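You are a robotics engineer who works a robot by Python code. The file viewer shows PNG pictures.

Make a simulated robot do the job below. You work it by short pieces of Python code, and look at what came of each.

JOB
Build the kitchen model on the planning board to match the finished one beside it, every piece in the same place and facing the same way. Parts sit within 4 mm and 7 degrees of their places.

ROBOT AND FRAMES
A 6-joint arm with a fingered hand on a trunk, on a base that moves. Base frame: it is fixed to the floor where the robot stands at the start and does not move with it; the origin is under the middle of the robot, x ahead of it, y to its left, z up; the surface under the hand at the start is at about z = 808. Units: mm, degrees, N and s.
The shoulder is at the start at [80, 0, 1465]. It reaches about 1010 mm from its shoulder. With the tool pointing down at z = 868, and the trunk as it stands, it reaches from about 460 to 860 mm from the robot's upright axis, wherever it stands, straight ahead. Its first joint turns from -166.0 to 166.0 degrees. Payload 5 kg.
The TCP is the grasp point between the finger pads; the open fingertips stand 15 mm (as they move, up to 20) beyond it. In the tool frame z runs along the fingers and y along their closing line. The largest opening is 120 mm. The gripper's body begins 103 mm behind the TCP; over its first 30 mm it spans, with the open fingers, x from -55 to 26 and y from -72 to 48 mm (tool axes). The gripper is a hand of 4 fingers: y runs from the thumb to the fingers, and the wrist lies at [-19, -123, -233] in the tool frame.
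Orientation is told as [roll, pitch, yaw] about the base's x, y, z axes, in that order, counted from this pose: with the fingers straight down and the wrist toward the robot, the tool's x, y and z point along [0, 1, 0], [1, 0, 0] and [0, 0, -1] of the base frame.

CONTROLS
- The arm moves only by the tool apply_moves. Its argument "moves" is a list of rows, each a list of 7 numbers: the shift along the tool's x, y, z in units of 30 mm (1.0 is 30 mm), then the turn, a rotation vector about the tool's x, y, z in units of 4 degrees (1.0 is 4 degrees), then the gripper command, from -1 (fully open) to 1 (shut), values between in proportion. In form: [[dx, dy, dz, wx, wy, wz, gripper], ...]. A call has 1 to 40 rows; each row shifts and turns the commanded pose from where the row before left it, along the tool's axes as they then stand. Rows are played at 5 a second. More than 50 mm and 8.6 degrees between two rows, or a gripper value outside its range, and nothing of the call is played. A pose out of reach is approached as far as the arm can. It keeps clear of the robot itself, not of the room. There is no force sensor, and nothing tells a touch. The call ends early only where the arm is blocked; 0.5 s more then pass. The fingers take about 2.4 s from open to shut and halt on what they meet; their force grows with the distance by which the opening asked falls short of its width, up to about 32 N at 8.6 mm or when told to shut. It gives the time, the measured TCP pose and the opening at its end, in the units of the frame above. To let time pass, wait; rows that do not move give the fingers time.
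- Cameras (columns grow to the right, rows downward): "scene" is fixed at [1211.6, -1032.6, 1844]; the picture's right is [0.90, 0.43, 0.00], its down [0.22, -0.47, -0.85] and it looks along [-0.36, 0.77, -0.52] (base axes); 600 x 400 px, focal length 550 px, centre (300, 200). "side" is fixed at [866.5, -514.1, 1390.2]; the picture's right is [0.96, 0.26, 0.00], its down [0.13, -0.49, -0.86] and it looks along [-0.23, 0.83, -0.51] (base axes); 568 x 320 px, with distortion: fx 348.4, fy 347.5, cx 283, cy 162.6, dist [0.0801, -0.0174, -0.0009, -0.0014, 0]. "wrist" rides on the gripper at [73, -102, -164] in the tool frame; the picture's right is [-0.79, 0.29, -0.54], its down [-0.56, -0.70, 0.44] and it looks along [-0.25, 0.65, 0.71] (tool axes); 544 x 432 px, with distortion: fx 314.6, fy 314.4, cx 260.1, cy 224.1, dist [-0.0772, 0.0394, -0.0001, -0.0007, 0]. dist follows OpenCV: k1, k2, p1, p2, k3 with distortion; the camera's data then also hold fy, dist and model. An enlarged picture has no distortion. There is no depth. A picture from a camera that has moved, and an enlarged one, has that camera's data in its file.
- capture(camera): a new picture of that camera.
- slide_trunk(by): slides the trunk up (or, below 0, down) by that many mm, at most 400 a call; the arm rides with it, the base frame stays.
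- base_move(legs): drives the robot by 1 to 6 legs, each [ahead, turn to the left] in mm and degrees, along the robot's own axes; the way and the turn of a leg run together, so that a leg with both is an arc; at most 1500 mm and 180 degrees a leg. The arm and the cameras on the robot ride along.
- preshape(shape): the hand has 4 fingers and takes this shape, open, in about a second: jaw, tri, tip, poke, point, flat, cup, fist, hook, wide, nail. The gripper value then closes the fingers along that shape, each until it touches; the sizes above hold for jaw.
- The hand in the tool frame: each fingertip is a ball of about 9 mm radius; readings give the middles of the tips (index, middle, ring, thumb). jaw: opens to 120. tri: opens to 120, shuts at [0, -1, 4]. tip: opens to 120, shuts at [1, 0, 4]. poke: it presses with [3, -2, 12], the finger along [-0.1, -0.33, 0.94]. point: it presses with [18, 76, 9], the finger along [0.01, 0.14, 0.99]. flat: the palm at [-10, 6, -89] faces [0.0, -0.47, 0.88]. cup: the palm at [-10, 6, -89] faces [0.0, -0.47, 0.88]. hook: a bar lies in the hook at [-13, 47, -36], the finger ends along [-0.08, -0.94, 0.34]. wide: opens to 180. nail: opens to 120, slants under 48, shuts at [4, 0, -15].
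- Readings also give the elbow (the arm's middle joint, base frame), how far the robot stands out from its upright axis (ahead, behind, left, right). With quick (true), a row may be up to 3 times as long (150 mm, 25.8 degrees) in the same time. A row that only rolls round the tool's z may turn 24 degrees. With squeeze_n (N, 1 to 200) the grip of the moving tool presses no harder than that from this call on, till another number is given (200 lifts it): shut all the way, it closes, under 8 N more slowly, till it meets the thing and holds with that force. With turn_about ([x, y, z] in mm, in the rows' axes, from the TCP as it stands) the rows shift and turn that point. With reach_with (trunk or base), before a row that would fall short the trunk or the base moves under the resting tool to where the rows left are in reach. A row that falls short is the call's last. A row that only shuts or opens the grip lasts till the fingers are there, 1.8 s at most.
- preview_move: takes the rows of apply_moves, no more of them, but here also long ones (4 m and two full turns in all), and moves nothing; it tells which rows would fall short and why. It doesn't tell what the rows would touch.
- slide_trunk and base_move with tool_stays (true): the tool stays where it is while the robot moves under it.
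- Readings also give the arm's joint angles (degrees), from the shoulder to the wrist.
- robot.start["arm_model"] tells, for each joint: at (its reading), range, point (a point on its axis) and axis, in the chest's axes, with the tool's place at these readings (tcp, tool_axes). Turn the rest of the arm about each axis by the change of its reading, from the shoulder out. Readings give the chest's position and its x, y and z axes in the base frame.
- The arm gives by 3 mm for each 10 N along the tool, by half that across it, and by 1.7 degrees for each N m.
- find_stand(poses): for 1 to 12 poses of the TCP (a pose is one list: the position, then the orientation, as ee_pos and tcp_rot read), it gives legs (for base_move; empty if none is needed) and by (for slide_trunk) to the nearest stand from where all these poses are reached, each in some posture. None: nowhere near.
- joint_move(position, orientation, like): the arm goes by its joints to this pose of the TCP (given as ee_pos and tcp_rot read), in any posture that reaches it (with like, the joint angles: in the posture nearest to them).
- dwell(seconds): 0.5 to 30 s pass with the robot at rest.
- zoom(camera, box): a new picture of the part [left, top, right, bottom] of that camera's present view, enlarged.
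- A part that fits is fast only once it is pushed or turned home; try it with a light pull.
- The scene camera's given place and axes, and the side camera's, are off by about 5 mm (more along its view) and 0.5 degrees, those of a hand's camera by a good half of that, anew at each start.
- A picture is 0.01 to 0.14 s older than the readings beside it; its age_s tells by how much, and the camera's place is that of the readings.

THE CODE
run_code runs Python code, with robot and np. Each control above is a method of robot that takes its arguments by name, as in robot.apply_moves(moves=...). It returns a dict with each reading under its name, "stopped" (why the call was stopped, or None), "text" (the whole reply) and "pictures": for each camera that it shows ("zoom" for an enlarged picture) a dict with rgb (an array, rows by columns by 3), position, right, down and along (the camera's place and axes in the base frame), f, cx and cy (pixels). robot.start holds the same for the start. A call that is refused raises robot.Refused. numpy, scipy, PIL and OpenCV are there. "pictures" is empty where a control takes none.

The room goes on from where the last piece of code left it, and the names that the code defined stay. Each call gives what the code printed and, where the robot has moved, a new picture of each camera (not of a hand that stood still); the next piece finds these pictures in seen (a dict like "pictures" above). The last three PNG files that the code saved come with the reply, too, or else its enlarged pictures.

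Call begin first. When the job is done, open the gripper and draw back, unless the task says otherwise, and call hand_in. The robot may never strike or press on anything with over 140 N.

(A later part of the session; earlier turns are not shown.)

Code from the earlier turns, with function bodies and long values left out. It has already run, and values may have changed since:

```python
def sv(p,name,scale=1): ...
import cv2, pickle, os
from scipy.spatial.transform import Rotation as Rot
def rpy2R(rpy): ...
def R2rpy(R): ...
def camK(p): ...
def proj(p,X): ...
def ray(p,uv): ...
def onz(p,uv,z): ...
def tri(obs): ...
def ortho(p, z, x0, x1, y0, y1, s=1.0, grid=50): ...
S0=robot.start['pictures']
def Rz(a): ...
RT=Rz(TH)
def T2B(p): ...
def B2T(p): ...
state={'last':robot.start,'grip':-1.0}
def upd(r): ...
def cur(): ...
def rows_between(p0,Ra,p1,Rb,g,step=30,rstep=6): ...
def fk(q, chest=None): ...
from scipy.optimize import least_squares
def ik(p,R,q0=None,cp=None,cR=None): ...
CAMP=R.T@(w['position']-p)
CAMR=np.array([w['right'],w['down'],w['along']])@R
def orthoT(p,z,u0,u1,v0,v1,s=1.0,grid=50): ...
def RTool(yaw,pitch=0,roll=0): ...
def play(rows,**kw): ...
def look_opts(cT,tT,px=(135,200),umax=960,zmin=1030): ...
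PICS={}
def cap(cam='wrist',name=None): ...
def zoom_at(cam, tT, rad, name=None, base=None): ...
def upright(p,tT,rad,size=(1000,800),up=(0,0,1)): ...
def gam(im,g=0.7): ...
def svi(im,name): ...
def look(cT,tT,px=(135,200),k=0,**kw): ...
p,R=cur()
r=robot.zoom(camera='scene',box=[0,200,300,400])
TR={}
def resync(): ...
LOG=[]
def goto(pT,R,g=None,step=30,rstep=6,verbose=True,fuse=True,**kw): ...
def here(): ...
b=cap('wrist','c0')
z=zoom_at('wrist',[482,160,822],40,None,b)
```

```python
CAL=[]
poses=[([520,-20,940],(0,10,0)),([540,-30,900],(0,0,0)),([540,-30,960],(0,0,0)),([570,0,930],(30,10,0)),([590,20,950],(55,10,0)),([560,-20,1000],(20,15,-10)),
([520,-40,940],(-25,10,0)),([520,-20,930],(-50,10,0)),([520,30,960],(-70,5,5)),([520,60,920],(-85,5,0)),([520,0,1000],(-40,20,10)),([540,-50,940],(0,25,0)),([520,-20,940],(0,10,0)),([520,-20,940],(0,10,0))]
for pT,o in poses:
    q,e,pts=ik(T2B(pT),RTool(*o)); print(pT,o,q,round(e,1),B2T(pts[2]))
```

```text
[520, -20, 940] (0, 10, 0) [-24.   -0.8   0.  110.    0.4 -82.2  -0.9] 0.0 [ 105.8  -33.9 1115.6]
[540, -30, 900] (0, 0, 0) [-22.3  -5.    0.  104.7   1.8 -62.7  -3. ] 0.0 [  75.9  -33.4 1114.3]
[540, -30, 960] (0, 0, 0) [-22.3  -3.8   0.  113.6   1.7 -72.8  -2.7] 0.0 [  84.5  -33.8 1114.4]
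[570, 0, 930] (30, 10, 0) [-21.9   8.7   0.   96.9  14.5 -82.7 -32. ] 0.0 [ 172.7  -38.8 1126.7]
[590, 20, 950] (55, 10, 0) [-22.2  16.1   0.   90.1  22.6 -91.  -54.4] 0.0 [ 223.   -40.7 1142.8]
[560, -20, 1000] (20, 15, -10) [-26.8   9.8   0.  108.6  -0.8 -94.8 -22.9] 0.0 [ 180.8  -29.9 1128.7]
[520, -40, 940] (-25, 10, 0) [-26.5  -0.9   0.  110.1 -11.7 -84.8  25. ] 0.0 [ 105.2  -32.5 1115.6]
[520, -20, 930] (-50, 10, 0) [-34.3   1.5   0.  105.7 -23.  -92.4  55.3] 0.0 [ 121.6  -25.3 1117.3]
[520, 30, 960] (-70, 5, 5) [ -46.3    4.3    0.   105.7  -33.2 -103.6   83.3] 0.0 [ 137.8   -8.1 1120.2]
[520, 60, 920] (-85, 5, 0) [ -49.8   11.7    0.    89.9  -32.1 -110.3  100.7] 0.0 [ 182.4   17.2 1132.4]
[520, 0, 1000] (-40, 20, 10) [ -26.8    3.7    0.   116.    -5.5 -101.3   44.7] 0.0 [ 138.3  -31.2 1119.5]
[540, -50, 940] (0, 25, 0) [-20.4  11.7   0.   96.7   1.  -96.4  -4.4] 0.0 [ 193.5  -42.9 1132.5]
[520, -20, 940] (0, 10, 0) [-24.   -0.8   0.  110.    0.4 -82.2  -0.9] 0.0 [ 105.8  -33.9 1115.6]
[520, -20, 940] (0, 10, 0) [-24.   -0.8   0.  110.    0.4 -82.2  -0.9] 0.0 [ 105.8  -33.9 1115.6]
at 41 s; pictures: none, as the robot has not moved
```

```python
for pT,o in poses[:-1]:
    goto(pT,RTool(*o),fuse=False,verbose=False)
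    upd(robot.dwell(seconds=0.5))
    b=cap('wrist'); b['cmd']=(TR['p'].copy(),TR['R'].copy()); b['q']=state['last']['joint angles']; CAL.append(b)
# board model (board frame: a to the back(u), b to the left(v))
BO=dict(u=578.0,v=55.5,z=820.0,yaw=-0.6)
def stud_pts(pitch=51,ub=77.5,ui=-37.5):
    P=[[ub,(2.5-i)*pitch] for i in range(6)]+[[ui,(1-i)*pitch] for i in range(3)]
    return np.array(P)
def B2Tb(P,bo=None):
    bo=bo or BO
    return np.array(P,float)@Rz(bo['yaw']).T+[bo['u'],bo['v'],bo['z']]
def detect_studs(p,bo=None):
    im=np.asarray(p['rgb']).astype(float); g=im.mean(2); out={}
    for i,(a,b_) in enumerate(stud_pts()):
        s=4; A,Bv=np.meshgrid(np.arange(-18,18,1/s),np.arange(-24,24,1/s))
        P=T2B(B2Tb(np.stack([a+A.ravel(),b_+Bv.ravel(),np.full(A.size,1.5)],1),bo))
        uv=proj(p,P).reshape(A.shape+(2,)).astype(np.float32)
        H,W=g.shape
        if uv[...,0].min()<1 or uv[...,1].min()<1 or uv[...,0].max()>W-2 or uv[...,1].max()>H-2: continue
        pt=cv2.remap(g.astype(np.float32),uv[...,0],uv[...,1],cv2.INTER_CUBIC)
        bg=np.percentile(pt,70); fg=np.percentile(pt,8)
        if bg-fg<40: continue
        m=(pt<(bg+fg)/2-3).astype(np.uint8)
        n,lab,st,cen=cv2.connectedComponentsWithStats(m)
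        l=lab[lab.shape[0]//2,lab.shape[1]//2]
        if l==0: continue
        x,y,w,h,ar=st[l]
        if x==0 or y==0 or x+w>=m.shape[1] or y+h>=m.shape[0] or not 250<ar/s/s<480: continue
        ca,cb=cen[l][0]/s-18,cen[l][1]/s-24
        out[i]=proj(p,T2B(B2Tb([[a+ca,b_+cb,1.5]],bo)))[0]
    return out
for b in CAL:
    b['det']=detect_studs(b)
    print(len(b['det']),[ (np.round(B2T(onz(b,[uv],821.5))[0,:2]-B2Tb([[*stud_pts()[i],0]])[0,:2],1).tolist()) for i,uv in b['det'].items()])
```

```text
8 [[-2.2, -1.5], [-2.2, -1.2], [-2.3, -0.9], [-2.3, -0.8], [-2.4, -0.5], [-1.7, -1.0], [-1.7, -0.6], [-1.7, -0.4]]
6 [[-2.5, -2.0], [-2.5, -1.6], [-2.6, -1.2], [-2.6, -1.3], [-2.4, -0.9], [-2.6, -0.8]]
8 [[-2.6, -2.2], [-2.6, -1.8], [-2.7, -1.4], [-2.8, -1.3], [-2.9, -1.2], [-2.1, -1.5], [-2.2, -1.1], [-2.3, -0.8]]
6 [[-1.0, 0.7], [-1.1, 1.0], [-1.3, 1.2], [-0.6, 1.1], [-0.7, 1.4], [-0.8, 1.7]]
7 [[-0.6, -0.1], [-0.9, 0.1], [-1.3, 2.4], [-1.4, 1.9], [0.0, 0.3], [-0.2, 0.6], [-0.2, 1.0]]
7 [[-0.7, 0.4], [-0.7, 0.6], [-0.9, 0.9], [-0.8, 1.1], [-0.2, 0.6], [-0.3, 1.0], [-0.4, 1.4]]
6 [[-3.5, -0.2], [-3.5, -0.2], [-3.6, -0.1], [-3.6, 0.1], [-3.1, -0.1], [-3.2, 0.3]]
4 [[-4.9, -1.2], [-5.1, -0.1], [-3.4, -0.7], [-3.4, -0.5]]
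4 [[-7.1, -0.6], [-6.9, 0.4], [-6.7, 0.6], [-4.9, -0.5]]
2 [[-4.9, 1.1], [-3.5, 3.7]]
9 [[-4.3, -3.7], [-4.2, -3.3], [-4.3, -2.9], [-4.2, -2.7], [-4.3, -2.4], [-5.3, -1.6], [-3.4, -2.9], [-3.5, -2.4], [-3.5, -2.1]]
8 [[-1.6, -2.3], [-1.7, -2.1], [-1.7, -1.9], [-1.8, -1.6], [-2.0, -1.6], [-1.1, -1.8], [-1.2, -1.5], [-1.3, -1.3]]
8 [[-2.0, -0.6], [-2.0, -0.4], [-2.1, -0.2], [-2.2, -0.3], [-2.3, -0.3], [-1.9, -0.4], [-1.9, -0.1], [-2.0, 0.1]]
at 65 s; pictures: scene, wrist, side
```

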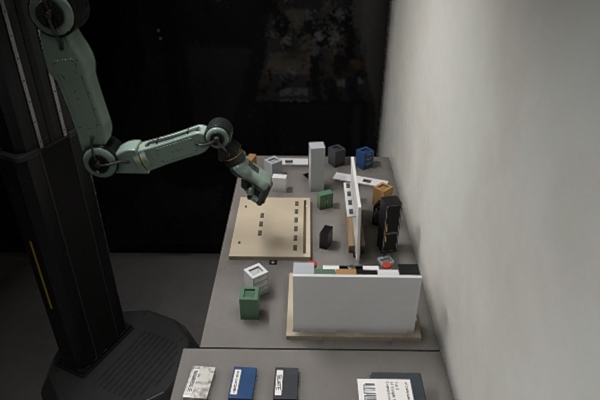

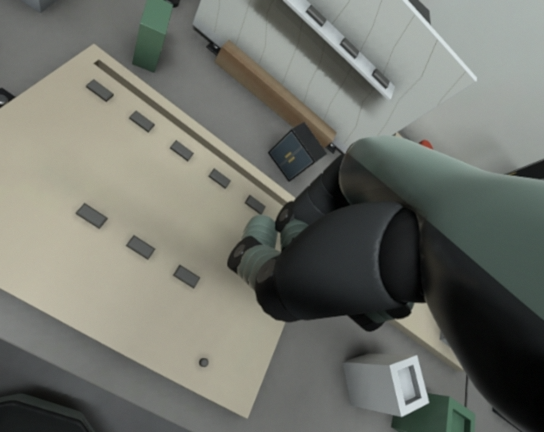

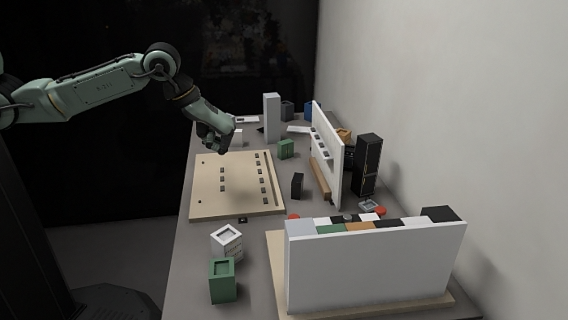

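```python
def camfrom(b,pose,cp,cr):
    p,R=pose; d=dict(b); d['position']=p+R@cp; A=cr@R.T
    d['right'],d['down'],d['along']=A; return d
u_,_,vt_=np.linalg.svd(CAMR); CAMR=u_@vt_
def ba(key,free=False,sp=0.8,sr=0.12):
    n=len(CAL)
    def unpack(x):
        cp=CAMP+x[:3]; cr=CAMR@Rot.from_rotvec(np.radians(x[3:6])).as_matrix()
        bo=dict(u=576+x[6],v=55+x[7],z=820+x[8],yaw=-0.6+x[9]); return cp,cr,bo,stud_pts(51+x[10],77.5,-37.5+x[11])
    def f(x):
        cp,cr,bo,sp_=unpack(x); res=[]
        for k,b in enumerate(CAL):
            p,R=b[key]
            if free:
                d=x[12+6*k:18+6*k]; p=p+d[:3]; R=Rot.from_rotvec(np.radians(d[3:])).as_matrix()@R
                res+=list(d[:3]/sp*0.2)+list(d[3:]/sr*0.2)
            c=camfrom(b,(p,R),cp,cr); ii=list(b['det'])
            uv=proj(c,T2B(B2Tb(np.c_[sp_[ii],np.full(len(ii),1.5)],bo)))
            res+=list((uv-np.array([b['det'][i] for i in ii])).ravel())
        res+=list(x[:3]/3*0.2)+list(x[3:6]/0.3*0.2)
        return np.array(res)
    s=least_squares(f,np.zeros(12+(6*n if free else 0)),loss='soft_l1',f_scale=0.3)
    print(key,free,np.round(s.x[:12],2).tolist(),'med',np.median(np.abs(s.fun)).round(3),'rms',np.sqrt((s.fun**2).mean()).round(3))
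    if free: print(np.round(s.x[12:].reshape(-1,6),2).tolist())
    return unpack(s.x),s
for key in('ee','cmd'):
    ba(key); ba(key,True)
for b in CAL: print(np.round(B2T(b['ee'][0]-b['cmd'][0]),1),np.round(np.degrees(Rot.from_matrix(b['ee'][1]@b['cmd'][1].T).as_rotvec()),2).tolist(), b['ee'][1].T@(b['position']-b['ee'][0]))
```

```text
ee False [2.52, 1.71, -0.9, -0.5, 0.02, 0.19, -0.56, 3.01, -5.27, 0.11, 0.06, 0.16] med 0.276 rms 0.529
ee True [1.93, 0.48, -0.01, -0.28, -0.16, 0.02, 0.01, 2.82, -6.76, -0.13, 0.31, -0.47] med 0.053 rms 0.169
[[-0.01, 0.66, -0.87, -0.0, 0.02, -0.02], [0.55, 0.51, -0.46, -0.02, 0.03, 0.0], [-0.32, 0.1, -0.79, 0.0, 0.06, 0.05], [-0.05, -0.04, -0.32, 0.04, -0.01, -0.08], [-0.02, -0.03, 0.52, -0.07, -0.0, -0.09], [0.03, -0.32, -0.48, -0.04, 0.02, 0.03], [-0.22, -1.16, 1.03, -0.03, -0.03, -0.04], [-0.43, 0.28, 0.79, 0.01, -0.04, 0.1], [0.14, 0.59, 0.92, 0.11, -0.01, 0.07], [0.0, -0.17, 2.02, -0.03, -0.02, -0.05], [0.42, -0.32, -0.15, -0.1, -0.06, 0.02], [0.25, -0.51, -0.85, -0.02, -0.03, 0.06], [-0.3, 0.22, -0.31, 0.03, 0.01, -0.04]]
cmd False [2.91, 0.52, 2.04, -0.1, -0.04, 0.05, -2.0, 3.25, -3.2, -0.2, -0.28, 0.75] med 0.338 rms 0.757
cmd True [1.66, 0.51, 0.17, -0.29, -0.21, 0.1, -1.46, 2.82, -4.17, -0.13, 0.07, 0.06] med 0.054 rms 0.185
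[[0.08, -0.77, 0.03, -0.01, -0.01, 0.16], [-0.0, 0.17, -0.79, 0.0, 0.02, -0.01], [0.03, 0.28, -0.97, 0.01, -0.0, -0.02], [0.56, 0.02, -0.03, -0.0, -0.04, 0.23], [-0.17, 0.18, -0.27, -0.03, -0.01, 0.04], [-0.31, -0.13, -0.1, -0.02, 0.04, -0.08], [0.46, -0.19, 0.5, -0.03, -0.06, -0.14], [0.19, 0.6, 1.84, 0.04, -0.11, -0.08], [-0.14, 0.33, 1.45, 0.1, -0.0, 0.07], [-0.46, -0.03, 4.27, -0.02, -0.0, -0.03], [1.1, -0.26, -0.11, -0.08, -0.1, 0.08], [-1.79, 0.37, -1.13, 0.0, 0.09, -0.06], [-0.01, -0.7, -1.14, -0.07, 0.06, -0.09]]
[ 0.1 -1.5 -0.5] [0.09, 0.04, 0.28] [  73.7 -101.9 -163. ]
[-0.1 -0.2 -2.6] [0.18, -0.14, 0.1] [  73.8 -101.6 -164.5]
[ 0.7  0.1 -1.9] [0.08, -0.18, -0.0] [  73.1 -102.2 -163.4]
[ 1.3 -0.  -0.8] [-0.14, -0.02, 0.42] [  74.2 -102.7 -163.1]
[ 0.3  0.  -2.6] [0.18, -0.13, 0.22] [  73.1 -102.6 -163.7]
[ 0.5  0.7 -0.3] [-0.07, 0.07, -0.1] [  72.7 -103.  -161.7]
[ 2.   0.9 -1.8] [-0.1, 0.0, -0.08] [  72.  -104.6 -165.1]
[ 1.9  0.3 -0.1] [0.0, 0.0, -0.2] [  73.1 -102.6 -163.8]
[ 0.1 -0.1 -1.2] [0.21, -0.21, 0.07] [  73.3 -102.2 -163.3]
[1.1 0.8 1.1] [-0.0, -0.0, 0.3] [  72.4 -101.4 -160.7]
[ 1.3 -0.3 -1.3] [0.16, -0.14, 0.13] [  71.6 -102.7 -163.1]
[-0.   1.4 -1.2] [-0.01, 0.44, -0.09] [  72.1 -103.9 -162.6]
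[ 0.8 -1.  -1.8] [-0.13, 0.27, 0.0] [  73.7 -103.6 -163.8]
at 65 s; pictures: none, as the robot has not moved
```

```python
from scipy.ndimage import map_coordinates, gaussian_filter
def box_edges(lo,hi,skip=()):
    # returns list of (A,B,[normals]) for an axis-aligned box
    lo=np.array(lo,float);hi=np.array(hi,float);E=[]
    for ax in range(3):
        o=[i for i in range(3) if i!=ax]
        for s0 in(0,1):
            for s1 in(0,1):
                A=lo.copy();B=hi.copy()
                A[o[0]]=B[o[0]]=(lo,hi)[s0][o[0]];A[o[1]]=B[o[1]]=(lo,hi)[s1][o[1]]
                n0=np.zeros(3);n0[o[0]]=2*s0-1;n1=np.zeros(3);n1[o[1]]=2*s1-1
                if 'bottom' in skip and ax!=2 and s1==0: continue
                if 'vert' in skip and ax==2: continue
                if 'top' in skip and ax!=2 and s1==1: continue
                E.append((A,B,[n0,n1]))
    return E
def rect_edges(x0,x1,y0,y1,z):
    P=[np.array(p,float) for p in([x0,y0,z],[x1,y0,z],[x1,y1,z],[x0,y1,z])]
    return [(P[i],P[(i+1)%4],[np.array([0,0,1.])]) for i in range(4)]
def ray_hits(c,X,boxes,eps=0.8):
    # c camera, X points (table frame); boxes list of (center,R,half)
    hit=np.zeros(len(X),bool)
    for cen,R,h in boxes:
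        o=(c-cen)@R; d=(X-c)@R; h=np.array(h)-eps
        with np.errstate(divide='ignore',invalid='ignore'):
            t0=(-h-o)/d;t1=(h-o)/d
        tn=np.minimum(t0,t1).max(1);tf=np.maximum(t0,t1).min(1)
        hit|=(tn<tf)&(tn<1)&(tf>0)
    return hit
def prep(p):
    if '_g' not in p:
        im=np.asarray(p['rgb']).astype(np.float32); im=255*(im/255)**0.8
        p['_g']=np.stack([gaussian_filter(im[...,k],0.6) for k in range(3)])
    return p['_g']
def edge_samples(E,ds=2.0,margin=1.5):
    out=[]
    for k,(A,B,ns) in enumerate(E):
        L=np.linalg.norm(B-A); n=max(1,int((L-2*margin)/ds))
        for t in (margin+(np.arange(n)+.5)*(L-2*margin)/n)/L: out.append((k,t))
    out=np.array(out); return out[:,0].astype(int),out[:,1]
def E_arr(E):
    return np.array([e[0] for e in E]),np.array([e[1] for e in E]),np.array([[e[2][0],e[2][-1]] for e in E])
def measure(p,A,B,N,ki,ti,win,boxes=(),mask=None,thr=2.0):
    # A,B,N in table frame. returns idx, measured px, normal
    X=A[ki]+(B[ki]-A[ki])*ti[:,None]; c=B2T(p['position'])
    view=c-X; view/=np.linalg.norm(view,axis=1)[:,None]
    dots=np.einsum('nkj,nj->nk',N[ki],view)
    vis=dots.max(1)>0.12
    vis&=~((np.abs(dots).min(1)<0.05))
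    vis&=((T2B(X)-p['position'])@p['along'])>30
    if len(boxes): vis&=~ray_hits(c,X,boxes)
    uv=proj(p,T2B(X)); D=B[ki]-A[ki]; D/=np.linalg.norm(D,axis=1)[:,None]
    tv=proj(p,T2B(X+D*0.5))-uv; tv/=np.linalg.norm(tv,axis=1)[:,None]+1e-9; nv=np.c_[-tv[:,1],tv[:,0]]
    g=prep(p);H,W=g.shape[1:]
    vis&=(uv[:,0]>win+2)&(uv[:,0]<W-win-3)&(uv[:,1]>win+2)&(uv[:,1]<H-win-3)
    if mask is not None: vis&=~mask(p,X)
    idx=np.where(vis)[0]
    if len(idx)==0: return idx,np.zeros((0,2)),np.zeros((0,2))
    s=np.arange(-win-1,win+1.01,0.25)
    prof=0
    for o in(-1,0,1):
        P=uv[idx,None,:]+s[None,:,None]*nv[idx,None,:]+o*tv[idx,None,:]
        prof=prof+np.stack([map_coordinates(g[k],[P[...,1],P[...,0]],order=1) for k in range(3)],-1)/3
    gr=np.linalg.norm(prof[:,4:]-prof[:,:-4],axis=2)/np.sqrt(3); sc=s[2:-2]
    wt=np.exp(-0.5*(sc/(win*0.8))**2)
    pk=np.zeros_like(gr,bool); pk[:,1:-1]=(gr[:,1:-1]>=gr[:,:-2])&(gr[:,1:-1]>=gr[:,2:])
    j=np.argmax(np.where(pk,np.sqrt(gr)*wt,0),1); r=np.arange(len(idx)); j=np.clip(j,2,gr.shape[1]-3)
    ok=(gr[r,j]>thr)&pk[r,j]
    a,b_,c_=gr[r,j-2],gr[r,j],gr[r,j+2]; off=np.clip(0.5*(a-c_)/(a-2*b_+c_-1e-9),-1,1)*0.5
    m=uv[idx]+(sc[j]+off)[:,None]*nv[idx]
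    return idx[ok],m[ok],nv[idx][ok]
def xf(E,R,t):
    A,B,N=E_arr(E); return A@R.T+t,B@R.T+t,N@R.T
def draw(p,ABN,im=None,scale=2,col=(255,0,0),pts=None,boxes=()):
    if im is None: im=cv2.resize(gam(p['rgb'],0.75),None,fx=scale,fy=scale,interpolation=cv2.INTER_CUBIC)
    c=B2T(p['position'])
    for a,b_,n in zip(*ABN):
        if (n@(c-(a+b_)/2)).max()<0: continue
        m=max(3,int(np.linalg.norm(b_-a)/1.5))
        X=a+(b_-a)*np.linspace(0,1,m)[:,None]
        X=X[((T2B(X)-p['position'])@p['along'])>30]
        if len(boxes) and len(X): X=X[~ray_hits(c,X,boxes)]
        if not len(X): continue
        for q in (proj(p,T2B(X))+.5)*scale-.5:
            if 0<=q[0]<im.shape[1] and 0<=q[1]<im.shape[0]: cv2.circle(im,(int(q[0]*8),int(q[1]*8)),6,col,-1,cv2.LINE_AA,3)
    if pts is not None:
        for q in (pts+.5)*scale-.5: cv2.circle(im,(int(q[0]*8),int(q[1]*8)),6,(0,255,0),-1,cv2.LINE_AA,3)
    return im
FISTPOLY=np.array([[222,262],[240,210],[275,195],[345,130],[420,135],[544,165],[544,432],[470,432],[410,335],[280,330],[250,305]],np.float32)
def polymask(poly):
    def m(p,X):
        if p.get('cam','wrist')!='wrist': return np.zeros(len(X),bool)
        w=dict(S0['wrist']); 
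        for k in('position','right','down','along'): w[k]=p[k]
        uv=proj(w,T2B(X)); return np.array([cv2.pointPolygonTest(poly,(float(a),float(b)),False)>=0 for a,b in uv])
    return m
fistmask=polymask(FISTPOLY)
def board_edges(d):
    E=rect_edges(d['a0'],d['a1'],-d['hw'],d['hw'],0)+rect_edges(d['s0'],d['s1'],-d['sw'],d['sw'],0)
    for a,b_ in stud_pts(d['pitch'],77.5,d['ui']):
        for e in box_edges([a-d['sa'],b_-d['sb'],0],[a+d['sa'],b_+d['sb'],1],skip=('top','vert')):
            E.append((e[0],e[1],[e[2][0]]))
    return E
BD=dict(a0=-123,a1=124,hw=168,s0=102.5,s1=111,sw=153.5,pitch=51.2,ui=-37.7,sa=6,sb=12)
BO=dict(u=575.5,v=57.8,z=814,yaw=-0.73)
cp_,cr_=CAMP+[1.9,.5,0],CAMR@Rot.from_rotvec(np.radians([-.28,-.18,.05])).as_matrix()
b=camfrom(CAL[10],CAL[10]['ee'],cp_,cr_)
svi(draw(b,xf(board_edges(BD),Rz(BO['yaw']),np.array([BO['u'],BO['v'],BO['z']])),scale=2.5),'a.png')
```

```text
at 65 s; pictures: a.png
```

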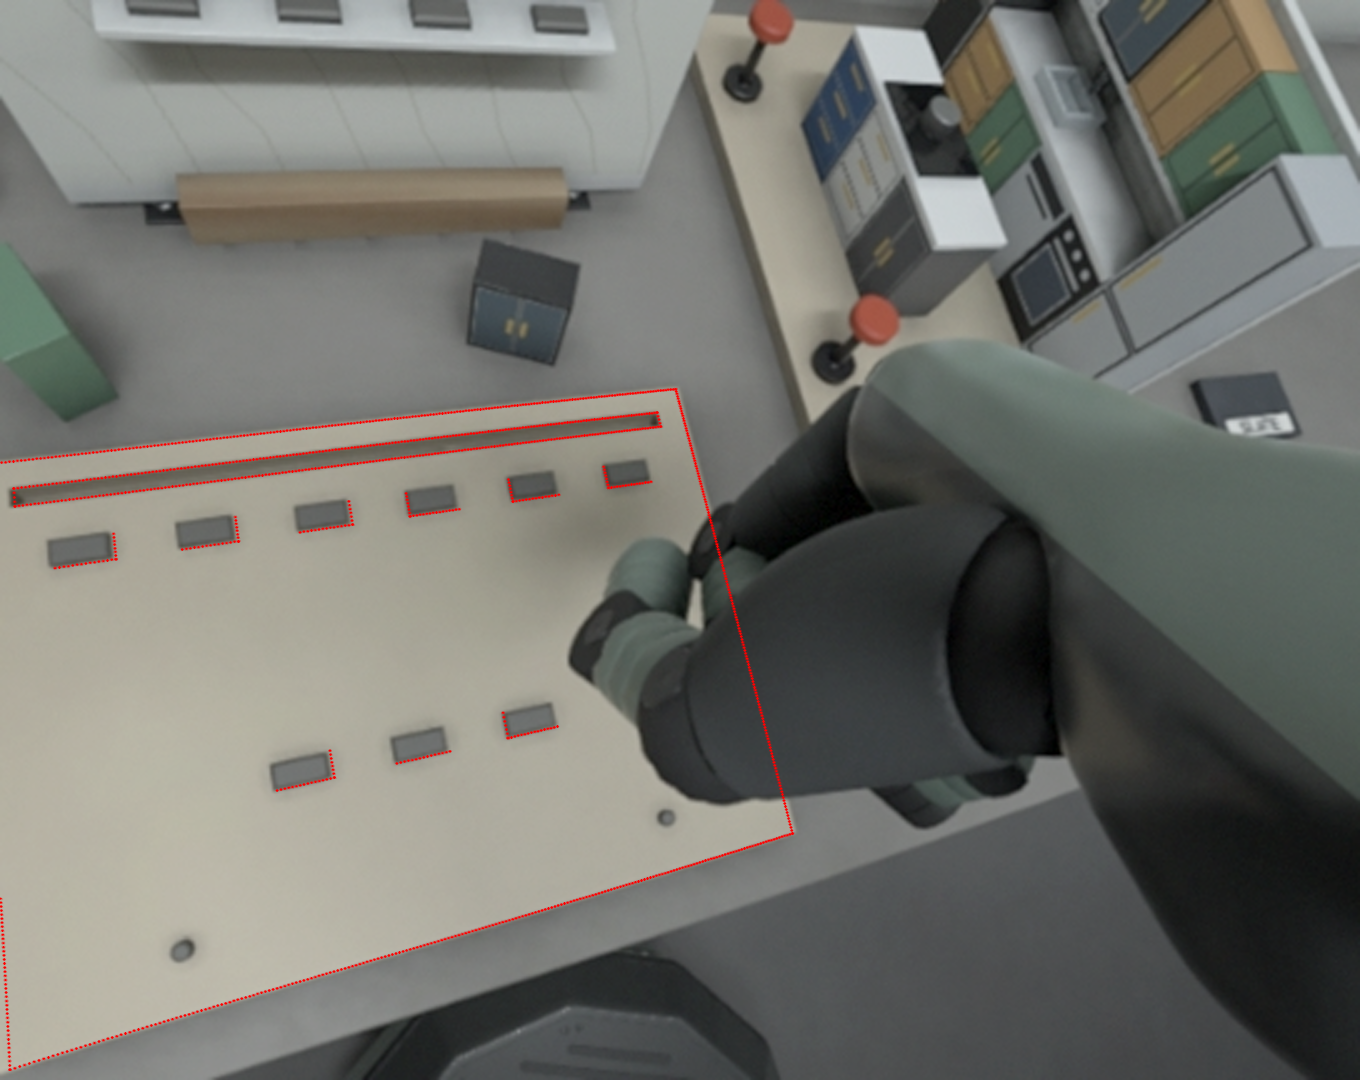

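```python
def camK(p):
    K=np.array([[p['f'],0,p['cx']-.5],[0,p.get('fy',p['f']),p['cy']-.5],[0,0,1.]])
    d=np.array(p.get('dist',np.zeros(5)),float)
    Rc=np.array([p['right'],p['down'],p['along']],float)
    u,_,vt=np.linalg.svd(Rc); Rc=u@vt
    return K,d,Rc,np.array(p['position'],float)
ALLW=CAL+[PICS[k] for k in('m1','m2','m3','m4','r1','b1','l1','l2','k1','k2','c0')]
NP=np.mean([b['ee'][1].T@(b['position']-b['ee'][0]) for b in ALLW],0)
NR=Rot.from_matrix([camK(b)[2]@b['ee'][1] for b in ALLW]).mean().as_matrix()
print(NP,np.std([b['ee'][1].T@(b['position']-b['ee'][0]) for b in ALLW],0),np.round(np.degrees(np.std([Rot.from_matrix(camK(b)[2]@b['ee'][1]@NR.T).as_rotvec() for b in ALLW],0)),2).tolist())
def pose_from_cam(b):
    R=camK(b)[2].T@NR; return b['position']-R@NP,R
for b in CAL[:6]:
    pc,Rc=pose_from_cam(b); print(B2T(pc-b['cmd'][0]),B2T(b['ee'][0]-b['cmd'][0]),np.round(np.degrees(Rot.from_matrix(Rc@b['cmd'][1].T).as_rotvec()),2).tolist(),np.round(np.degrees(Rot.from_matrix(b['ee'][1]@b['cmd'][1].T).as_rotvec()),2).tolist())
def board_edges(d):
    E=rect_edges(d['a0'],d['a1'],-d['hw'],d['hw'],0)+rect_edges(d['s0'],d['s1'],-d['sw'],d['sw'],0)
    for a,b_ in stud_pts(d['pitch'],77.5,d['ui']):
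        for e in box_edges([a-d['sa'],b_-d['sb'],0],[a+d['sa'],b_+d['sb'],1],skip=('top','vert')):
            n=e[2][0]
            E.append((e[0],e[1],[n])); o=np.array([0,0,d['sh']])-0.15*n; E.append((e[0]+o,e[1]+o,[-n]))
    return E
BD['sh']=2.6
keys=list(BD)
def avgpose(b):
    pc,Rc=pose_from_cam(b); pe,Re=b['ee']
    R=Rot.from_matrix([Rc,Re]).mean().as_matrix()
    return (pc+pe)/2,R
VIEWS=CAL+[PICS['b1'],PICS['c0'],PICS['l2']]
for b in VIEWS: b['avg']=avgpose(b)
n=len(VIEWS); nk=len(keys)
x=np.zeros(10+nk+6*n); x[:3]=cp_-NP; x[3:6]=np.degrees(Rot.from_matrix(NR.T@cr_).as_rotvec())
ki,ti=edge_samples(board_edges(BD),3.0)
def unpack(x):
    cp=NP+x[:3]; cr=NR@Rot.from_rotvec(np.radians(x[3:6])).as_matrix()
    bo=dict(u=575.5+x[6],v=57.8+x[7],z=814+x[8],yaw=-0.73+x[9]); d={k:BD[k]+x[10+i] for i,k in enumerate(keys)}
    cams=[]
    for k,b in enumerate(VIEWS):
        e=x[10+nk+6*k:16+nk+6*k]; p,R=b['avg']
        cams.append(camfrom(b,(p+e[:3],Rot.from_rotvec(np.radians(e[3:])).as_matrix()@R),cp,cr))
    return cp,cr,bo,d,cams
for b in VIEWS: prep(b)
from scipy.sparse import lil_matrix
for win in(4,2.5,1.5):
    cp,cr,bo,d,cams=unpack(x)
    A,B,N=xf(board_edges(d),Rz(bo['yaw']),np.array([bo['u'],bo['v'],bo['z']]))
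    M=[measure(c,A,B,N,ki,ti,win,mask=fistmask,thr=4) for c in cams]
    def f(x):
        cp,cr,bo,d,cams=unpack(x)
        A,B,N=xf(board_edges(d),Rz(bo['yaw']),np.array([bo['u'],bo['v'],bo['z']])); X=T2B(A[ki]+(B[ki]-A[ki])*ti[:,None])
        res=[((proj(c,X[i])-m)*nv).sum(1) for c,(i,m,nv) in zip(cams,M)]
        e=x[10+nk:].reshape(-1,6)
        return np.concatenate(res+[(e/[.7,.7,.7,.1,.1,.1]*0.4).ravel(),x[:3]/3*.4,x[3:6]/.3*.4])
    w_=None
    for it in range(3):
        r0=f(x); nd=sum(len(m[0]) for m in M); w_=np.ones(len(r0)); w_[:nd]=1/np.sqrt(1+(r0[:nd]/(0.15*win))**2)
        J=np.stack([(f(x+np.eye(len(x))[i]*1e-3)-r0)/1e-3 for i in range(len(x))],1)
        x=x-np.linalg.lstsq(J*w_[:,None],r0*w_,rcond=None)[0]
    print(win,nd,np.median(np.abs(f(x)[:nd])).round(3))
cp,cr,bo,d,cams=unpack(x)
print(np.round(x[:6],2).tolist(),bo,{k:round(v,2) for k,v in d.items()})
print(np.round(x[10+nk:].reshape(-1,6),2).tolist())
print('sd',np.round(np.sqrt(np.diag(np.linalg.inv((J*w_[:,None]).T@(J*w_[:,None]))))[:10]*.4,2).tolist())
```

```text
[  73.  -102.4 -163. ] [1.  0.9 1. ] [0.08, 0.06, 0.07]
[ 0.4 -0.9 -0.7] [ 0.1 -1.5 -0.5] [0.05, 0.09, 0.28] [0.09, 0.04, 0.28]
[ 0.3 -0.  -1. ] [-0.1 -0.2 -2.6] [0.02, -0.11, -0.0] [0.18, -0.14, 0.1]
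[ 0.4  0.1 -1.8] [ 0.7  0.1 -1.9] [-0.0, -0.02, -0.0] [0.08, -0.18, -0.0]
[ 0.6  0.9 -0.5] [ 1.3 -0.  -0.8] [-0.05, -0.05, 0.33] [-0.14, -0.02, 0.42]
[-0.1 -0.6 -2.1] [ 0.3  0.  -2.6] [-0.01, -0.13, 0.19] [0.18, -0.13, 0.22]
[ 0.   0.2 -1.3] [ 0.5  0.7 -0.3] [0.0, 0.08, -0.04] [-0.07, 0.07, -0.1]
4 7633 0.052
2.5 7622 0.048
1.5 7638 0.046
[2.77, 0.06, 1.52, -0.28, -0.17, 0.01] {'u': np.float64(575.5141740015673), 'v': np.float64(57.86686582053223), 'z': np.float64(815.3420946493942), 'yaw': np.float64(-0.7698212833653943)} {'a0': np.float64(-122.99), 'a1': np.float64(124.29), 'hw': np.float64(170.14), 's0': np.float64(102.0), 's1': np.float64(110.84), 'sw': np.float64(153.85), 'pitch': np.float64(51.17), 'ui': np.float64(-37.76), 'sa': np.float64(6.12), 'sb': np.float64(12.1), 'sh': np.float64(3.21)}
[[-0.06, 0.33, -0.37, 0.01, -0.03, -0.0], [0.04, 0.21, 0.12, 0.0, 0.05, 0.01], [-0.22, 0.05, -0.07, 0.04, 0.03, 0.05], [0.08, -0.56, 0.26, 0.05, -0.05, -0.07], [-0.07, 0.45, 0.97, -0.03, 0.02, -0.01], [-0.03, -0.44, -0.03, -0.0, -0.0, 0.02], [0.08, -1.15, 0.32, 0.03, 0.0, -0.04], [-0.3, -0.11, -0.28, 0.03, 0.12, 0.03], [0.03, 0.61, 0.7, 0.03, 0.02, 0.01], [0.41, -0.1, 0.13, -0.09, 0.03, -0.04], [0.09, 0.08, -0.17, 0.02, 0.03, -0.01], [-0.01, 0.06, -0.69, 0.03, -0.06, 0.06], [0.12, -0.02, -0.23, -0.01, 0.01, -0.01], [-0.02, 0.16, 0.09, 0.02, 0.0, -0.01], [-0.07, 0.35, -0.38, 0.02, -0.02, 0.0], [-0.08, 0.07, -0.39, -0.04, -0.01, 0.01]]
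sd [0.38, 0.45, 1.22, 0.03, 0.03, 0.1, 0.38, 0.32, 1.4, 0.1]
at 65 s; pictures: none, as the robot has not moved
```

```python
CP,CR=cp.copy(),cr.copy(); BO={k:float(v) for k,v in bo.items()}; BD={k:float(v) for k,v in d.items()}
def wcal(b):
    b=dict(b); b['cam']='wrist'; b['avg']=avgpose(b); prep(b); return camfrom(b,b['avg'],CP,CR)
def campert(p,e):
    d=dict(p); Rr=Rot.from_rotvec(np.radians(e[3:])).as_matrix()
    piv=p['avg'][0] if 'avg' in p else p['position']
    d['position']=piv+Rr@(p['position']-piv)+e[:3]
    for k in('right','down','along'): d[k]=Rr@p[k]
    if 'avg' in p: d['avg']=(piv+e[:3],Rr@p['avg'][1])
    return d
def gfit(model,P,free,views,wins=(4,2.5,1.5),prior={},campri=(0.6,0.08),groups=None,mask=None,ds=2.0,thr=2.0,quiet=False,winmm=False,iters=3):
    P=dict(P); P0=dict(P); nf=len(free)
    if groups is None: groups=list(range(len(views)))
    ng=max(groups)+1 if campri is not None else 0
    for v in views: prep(v)
    x=np.r_[[P[k] for k in free],np.zeros(6*ng)]
    def un(x):
        Q=dict(P); Q.update(zip(free,x[:nf])); return Q
    def cams(x): return [campert(v,x[nf+6*g:nf+6*g+6]) if ng and g>=0 else v for v,g in zip(views,groups)]
    (A,B,N),bx=model(P)
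    ki,ti=edge_samples(list(zip(A,B,N)),ds)
    def pts(x):
        (A,B,N),bx=model(un(x)); return T2B(A[ki]+(B[ki]-A[ki])*ti[:,None])
    pk=[(i,k) for i,k in enumerate(free) if k in prior]
    cs=np.tile([campri[0]]*3+[campri[1]]*3,ng) if ng else np.zeros(0)
    for win in wins:
        (A,B,N),bx=model(un(x)); C=cams(x); cen=T2B(A.mean(0))
        W=[float(np.clip(win*c['f']/np.linalg.norm(cen-c['position']),1.5,40)) if winmm else win for c in C]
        M=[measure(c,A,B,N,ki,ti,w,bx,mask,thr) for c,w in zip(C,W)]
        sc=np.concatenate([np.full(len(m[0]),0.15*w) for m,w in zip(M,W)]); nd=len(sc)
        def f(x,X=None,C=None):
            X=pts(x) if X is None else X; C=cams(x) if C is None else C
            res=[((proj(c,X[i])-m)*nv).sum(1) if len(i) else np.zeros(0) for c,(i,m,nv) in zip(C,M)]
            return np.concatenate(res+[x[nf:]/cs*0.8,[(x[i]-P0[k])/prior[k]*0.8 for i,k in pk]])
        for it in range(iters):
            X=pts(x);C=cams(x); r0=f(x,X,C); w_=np.ones(len(r0)); w_[:nd]=1/np.sqrt(1+(r0[:nd]/sc)**2)
            I=np.eye(len(x))*1e-3
            J=np.stack([(f(x+I[i],None if i<nf else X,C if i<nf else None)-r0)/1e-3 for i in range(len(x))],1)
            Jw=J*w_[:,None]; H=Jw.T@Jw+1e-3*np.eye(len(x))
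            x=x-np.linalg.solve(H,Jw.T@(r0*w_))
    r=f(x)[:nd]; Q=un(x); C=cams(x); sd=np.sqrt(np.diag(np.linalg.inv(H)))*0.8
    info=dict(cams=C,M=M,sd=dict(zip(free,sd)),e=x[nf:].reshape(-1,6),med=float(np.median(np.abs(r))) if nd else 99,n=[len(m[0]) for m in M],inl=float((np.abs(r)<0.5).mean()) if nd else 0)
    if not quiet: print(' '.join(f"{k}={Q[k]:.2f}({info['sd'][k]:.2f})" for k in free),'| n',info['n'],'med %.2f inl %.2f'%(info['med'],info['inl']))
    return Q,info
def cat(parts):
    return tuple(np.concatenate([p[i] for p in parts]) for i in range(3))
def place_boxes(bl,R,t,extra=(),skip=()):
    E=[];bx=[]
    for lo,hi in bl:
        E+=box_edges(lo,hi,skip); lo=np.array(lo,float);hi=np.array(hi,float); bx.append((R@((lo+hi)/2)+t,R,(hi-lo)/2))
    return xf(E+list(extra),R,t),bx
def show(p,model,P,name,scale=2,pts=None,crop=None):
    ABN,bx=model(P); im=draw(p,ABN,scale=scale,boxes=bx,pts=pts)
    if name: svi(im,name)
    return im
# rough triangulation of the finished model from upright pictures
U1=upright(wcal(PICS['m1z']),[790,-320,890],170);
Ua=upright(PICS['m1z'],[790,-320,890],170);Ub=upright(PICS['m2z'],[790,-320,890],170);Uc=upright(PICS['m3z'],[790,-320,880],170);Ud=upright(PICS['m4z'],[770,-320,880],170)
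for nm,obs in dict(isl_fl=[(Ua,(268,500)),(Ub,(274,515)),(Uc,(262,523)),(Ud,(217,318))],isl_fr=[(Ua,(669,503)),(Ub,(663,520)),(Uc,(657,548)),(Ud,(450,540))],isl_br=[(Ua,(658,417)),(Ub,(657,424)),(Uc,(657,431)),(Ud,(542,464))],
  islbot_fr=[(Ua,(651,628)),(Ub,(646,623)),(Uc,(632,594)),(Ud,(458,623))],tall_bot_fr=[(Ua,(781,445)),(Ub,(785,423)),(Uc,(783,376)),(Ud,(767,570))],tall_top_fl=[(Ua,(735,116)),(Ub,(742,124))],
  cnt_fl=[(Ua,(258,319)),(Ub,(252,309)),(Uc,(250,268)),(Ud,(383,170))],wc_top=[(Ua,(477,95)),(Ub,(476,92)),(Uc,(483,73)),(Ud,(576,60))],wc_topb=[(Ua,(478,69)),(Ub,(476,56)),(Uc,(485,15)),(Ud,(618,32))],wc_bot=[(Ua,(477,218)),(Ub,(477,207)),(Uc,(482,178)),(Ud,(566,178))],
  pot=[(Ua,(469,427)),(Ub,(468,442)),(Uc,(461,461)),(Ud,(365,361))],stool=[(Ua,(756,621)),(Ub,(743,634)),(Uc,(724,662)),(Ud,(434,687))],bcorner=[(Uc,(850,752)),(Ud,(885,503))]).items():
    X,e=tri(obs); print(nm,B2T(X),e)
```

```text
isl_fl [ 876.9 -255.   896.1] [1.1, 0.7, 0.5, 1.3]
isl_fr [ 727.5 -252.8  896.5] [0.6, 0.8, 0.5, 1.1]
isl_br [ 726.2 -299.9  898.1] [0.6, 0.8, 0.8, 0.7]
islbot_fr [ 727.3 -253.3  822.5] [0.9, 1.1, 0.7, 1.5]
tall_bot_fr [ 649.8 -367.4  822.2] [1.1, 1.1, 0.9, 1.3]
tall_top_fl [ 697.2 -366.1  996.8] [0.4, 0.4]
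cnt_fl [ 901.1 -369.3  897.1] [0.5, 0.6, 0.2, 0.7]
wc_top [ 799.4 -388.9  996. ] [0.4, 0.1, 0.4, 0.8]
wc_topb [ 799.9 -413.9  997. ] [0.7, 0.1, 0.7, 0.4]
wc_bot [ 800.4 -389.5  938.7] [0.8, 0.8, 0.2, 1.4]
pot [ 802.2 -277.7  912.4] [1.1, 0.4, 0.4, 1.1]
stool [ 698.7 -216.7  873.3] [0.9, 0.8, 0.4, 1.2]
bcorner [ 660.6 -205.6 1057.9] [66.1, 66.1]
at 65 s; pictures: none, as the robot has not moved
```

```python
PT=BD['pitch']; AB=77.5; AI=BD['ui']
def fin_model(Q):
    R=Rz(Q['yaw']); t=np.array([Q['u'],Q['v'],Q['z']]); bl=[]
    w=Q['w']/2; d=Q['d']/2
    for i in range(6):
        c=(2.5-i)*PT; bl.append(([AB+Q['ao']-d,c-w,0],[AB+Q['ao']+d,c+w,Q['ht'] if i in(0,5) else Q['h']]))
    for i in range(3):
        c=(1-i)*PT; bl.append(([AI+Q['ao']-d,c-w,0],[AI+Q['ao']+d,c+w,Q['h']]))
    bl.append(([AB+Q['ca0'],-Q['cl']/2,Q['h']],[AB+Q['ao']+d,Q['cl']/2,Q['h']+Q['ct']]))
    bl.append(([AI+Q['ia0'],-Q['il']/2,Q['h']],[AI+Q['ia1'],Q['il']/2,Q['h']+Q['ct']]))
    zt=Q['h']+Q['ct']
    bl.append(([AI+Q['ha0'],Q['hb0'],zt],[AI+Q['ha1'],Q['hb1'],zt+Q['hh']]))
    bl.append(([Q['sa0'],Q['sb0'],zt],[Q['sa1'],Q['sb1'],zt+Q['sh']]))
    bl.append(([Q['wa0'],-Q['wl']/2,0],[Q['wa1'],Q['wl']/2,Q['wh']]))
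    bl.append(([Q['sha'],-Q['shl']/2,Q['sz0']],[Q['wa0'],Q['shl']/2,Q['sz1']]))
    for i in range(4):
        c=(1.5-i)*PT; bl.append(([Q['ka0'],c-w,Q['sz1']],[Q['ka1'],c+w,Q['kz']]))
    return place_boxes(bl,R,t,extra=rect_edges(BD['a0'],BD['a1'],-BD['hw'],BD['hw'],0))
FP=dict(u=802,v=-313,z=816,yaw=-90.7,w=50,d=46,ao=0,h=70,ht=175,ca0=-23,cl=203,ct=5,ia0=-23,ia1=23,il=152,ha0=-21,ha1=21,hb0=-31,hb1=31,hh=1.5,sa0=62,sa1=95,sb0=7,sb1=44,sh=8,wa0=102.5,wa1=110.3,wl=306,wh=183,sha=78,shl=200,sz0=113,sz1=117,ka0=76,ka1=101.5,kz=175)
FV=[wcal(PICS[k]) for k in('m1z','m2z','m3z','m4z','m1za','m1zb','m3za','m4')]
FG=[0,1,2,3,0,0,2,3]
FP,info=gfit(fin_model,FP,['u','v','z','yaw'],FV,wins=(4,3),groups=FG,mask=fistmask,winmm=True,ds=3)
ims=[show(info['cams'][i],fin_model,FP,n_) for i,n_ in((1,'a.png'),(3,'b.png'))]
```

```text
u=803.14(0.32) v=-313.58(0.32) z=814.61(0.31) yaw=-90.89(0.04) | n [1841, 1926, 1767, 2174, 1048, 912, 1149, 2125] med 0.70 inl 0.41
at 65 s; pictures: a.png, b.png
```

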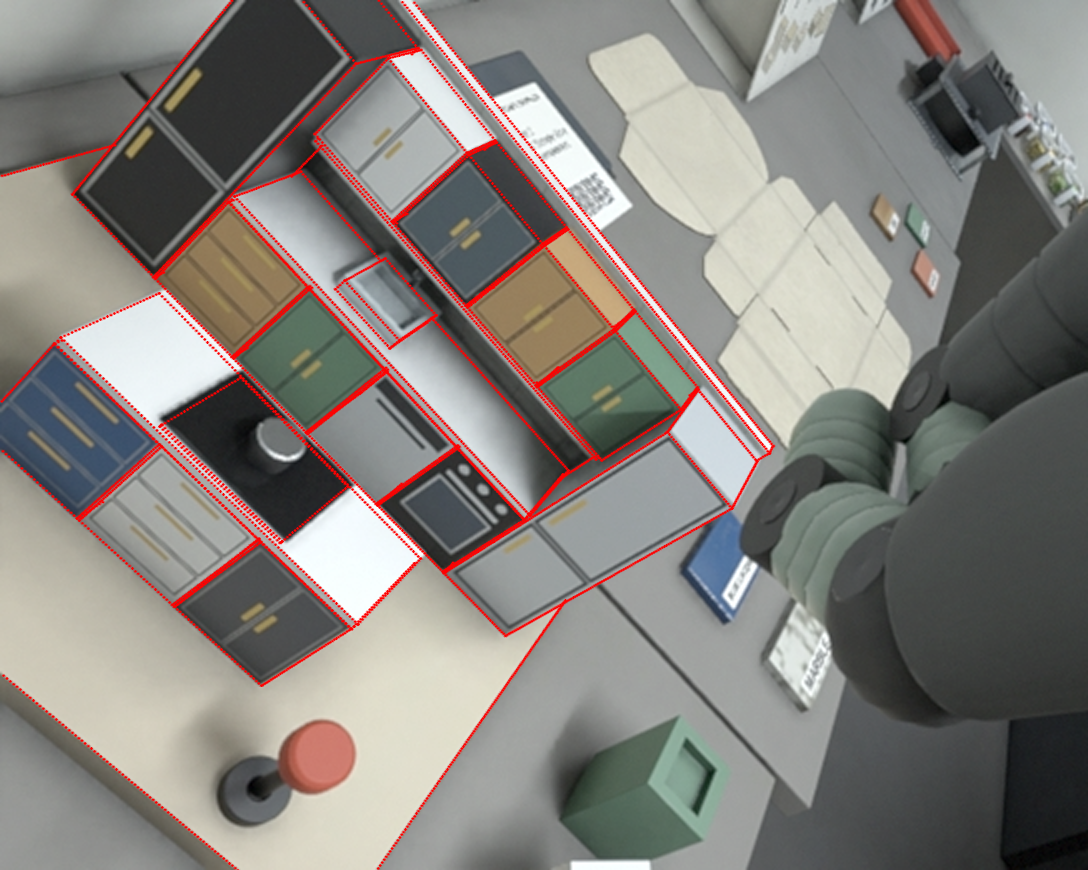

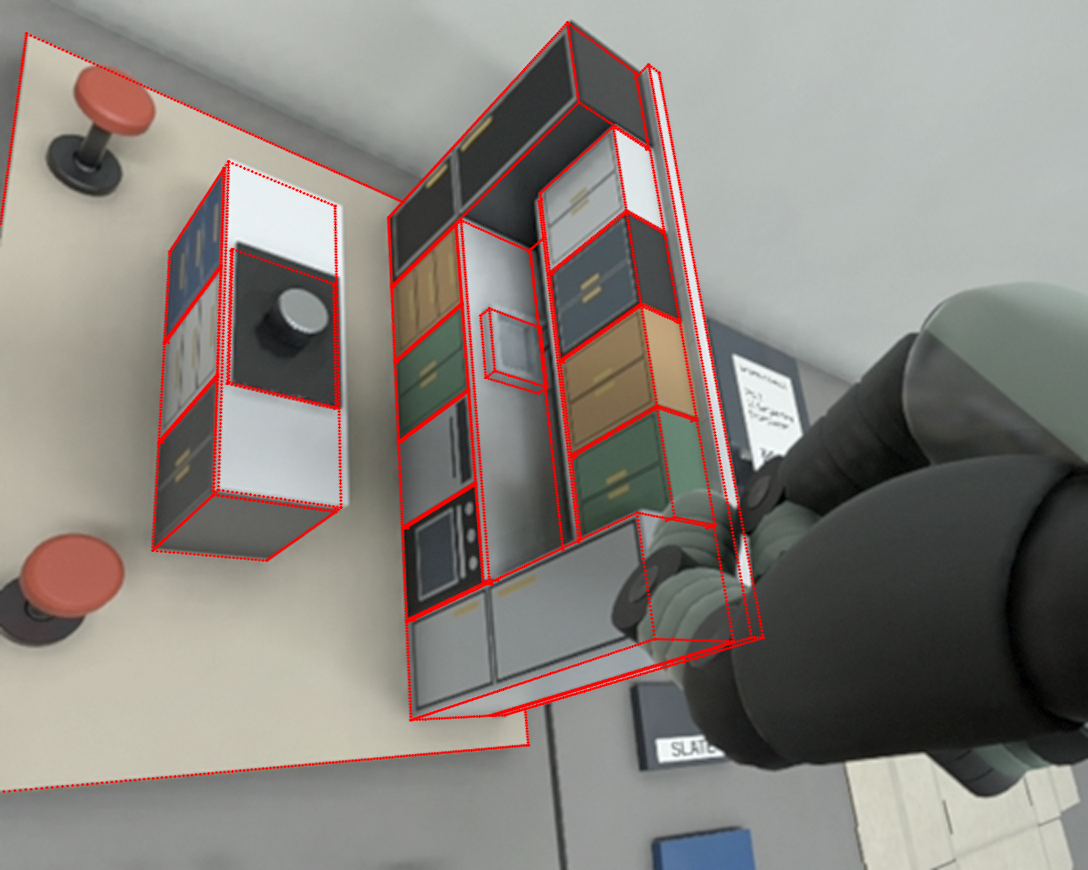

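```python
FP.update(ct=6.5,hb0=-31.5,hb1=33,ha0=-20,ha1=20,sa0=62,sa1=94,sb0=8,sb1=44,sh=9)
fr=[k for k in FP]
FP2,info=gfit(fin_model,FP,fr,FV,wins=(2.5,1.8,1.2,0.9),groups=FG,mask=fistmask,winmm=True,ds=2,prior={k:3 for k in fr})
ims=[show(info['cams'][i],fin_model,FP2,n_) for i,n_ in((4,'a.png'),(6,'b.png'),(3,'c.png'))]
```

```text
u=803.90(0.31) v=-314.91(0.32) z=814.61(0.31) yaw=-90.92(0.04) w=50.13(0.03) d=45.18(0.12) ao=-1.00(0.07) h=68.13(0.06) ht=175.19(0.10) ca0=-23.59(0.08) cl=203.25(0.13) ct=8.14(0.05) ia0=-24.00(0.06) ia1=22.75(0.08) il=152.23(0.10) ha0=-20.92(0.07) ha1=18.67(0.45) hb0=-32.55(0.17) hb1=33.40(0.07) hh=1.59(0.12) sa0=61.26(0.12) sa1=89.47(0.32) sb0=6.09(0.17) sb1=42.01(0.10) sh=9.15(0.19) wa0=102.01(0.18) wa1=111.08(0.19) wl=306.77(0.20) wh=182.42(0.11) sha=75.06(0.10) shl=199.97(0.54) sz0=112.80(0.09) sz1=117.02(0.08) ka0=75.04(0.09) ka1=101.20(0.19) kz=173.67(0.08) | n [2529, 2776, 2476, 3113, 1472, 1204, 1602, 3075] med 0.29 inl 0.65
at 65 s; pictures: a.png, b.png, c.png
```

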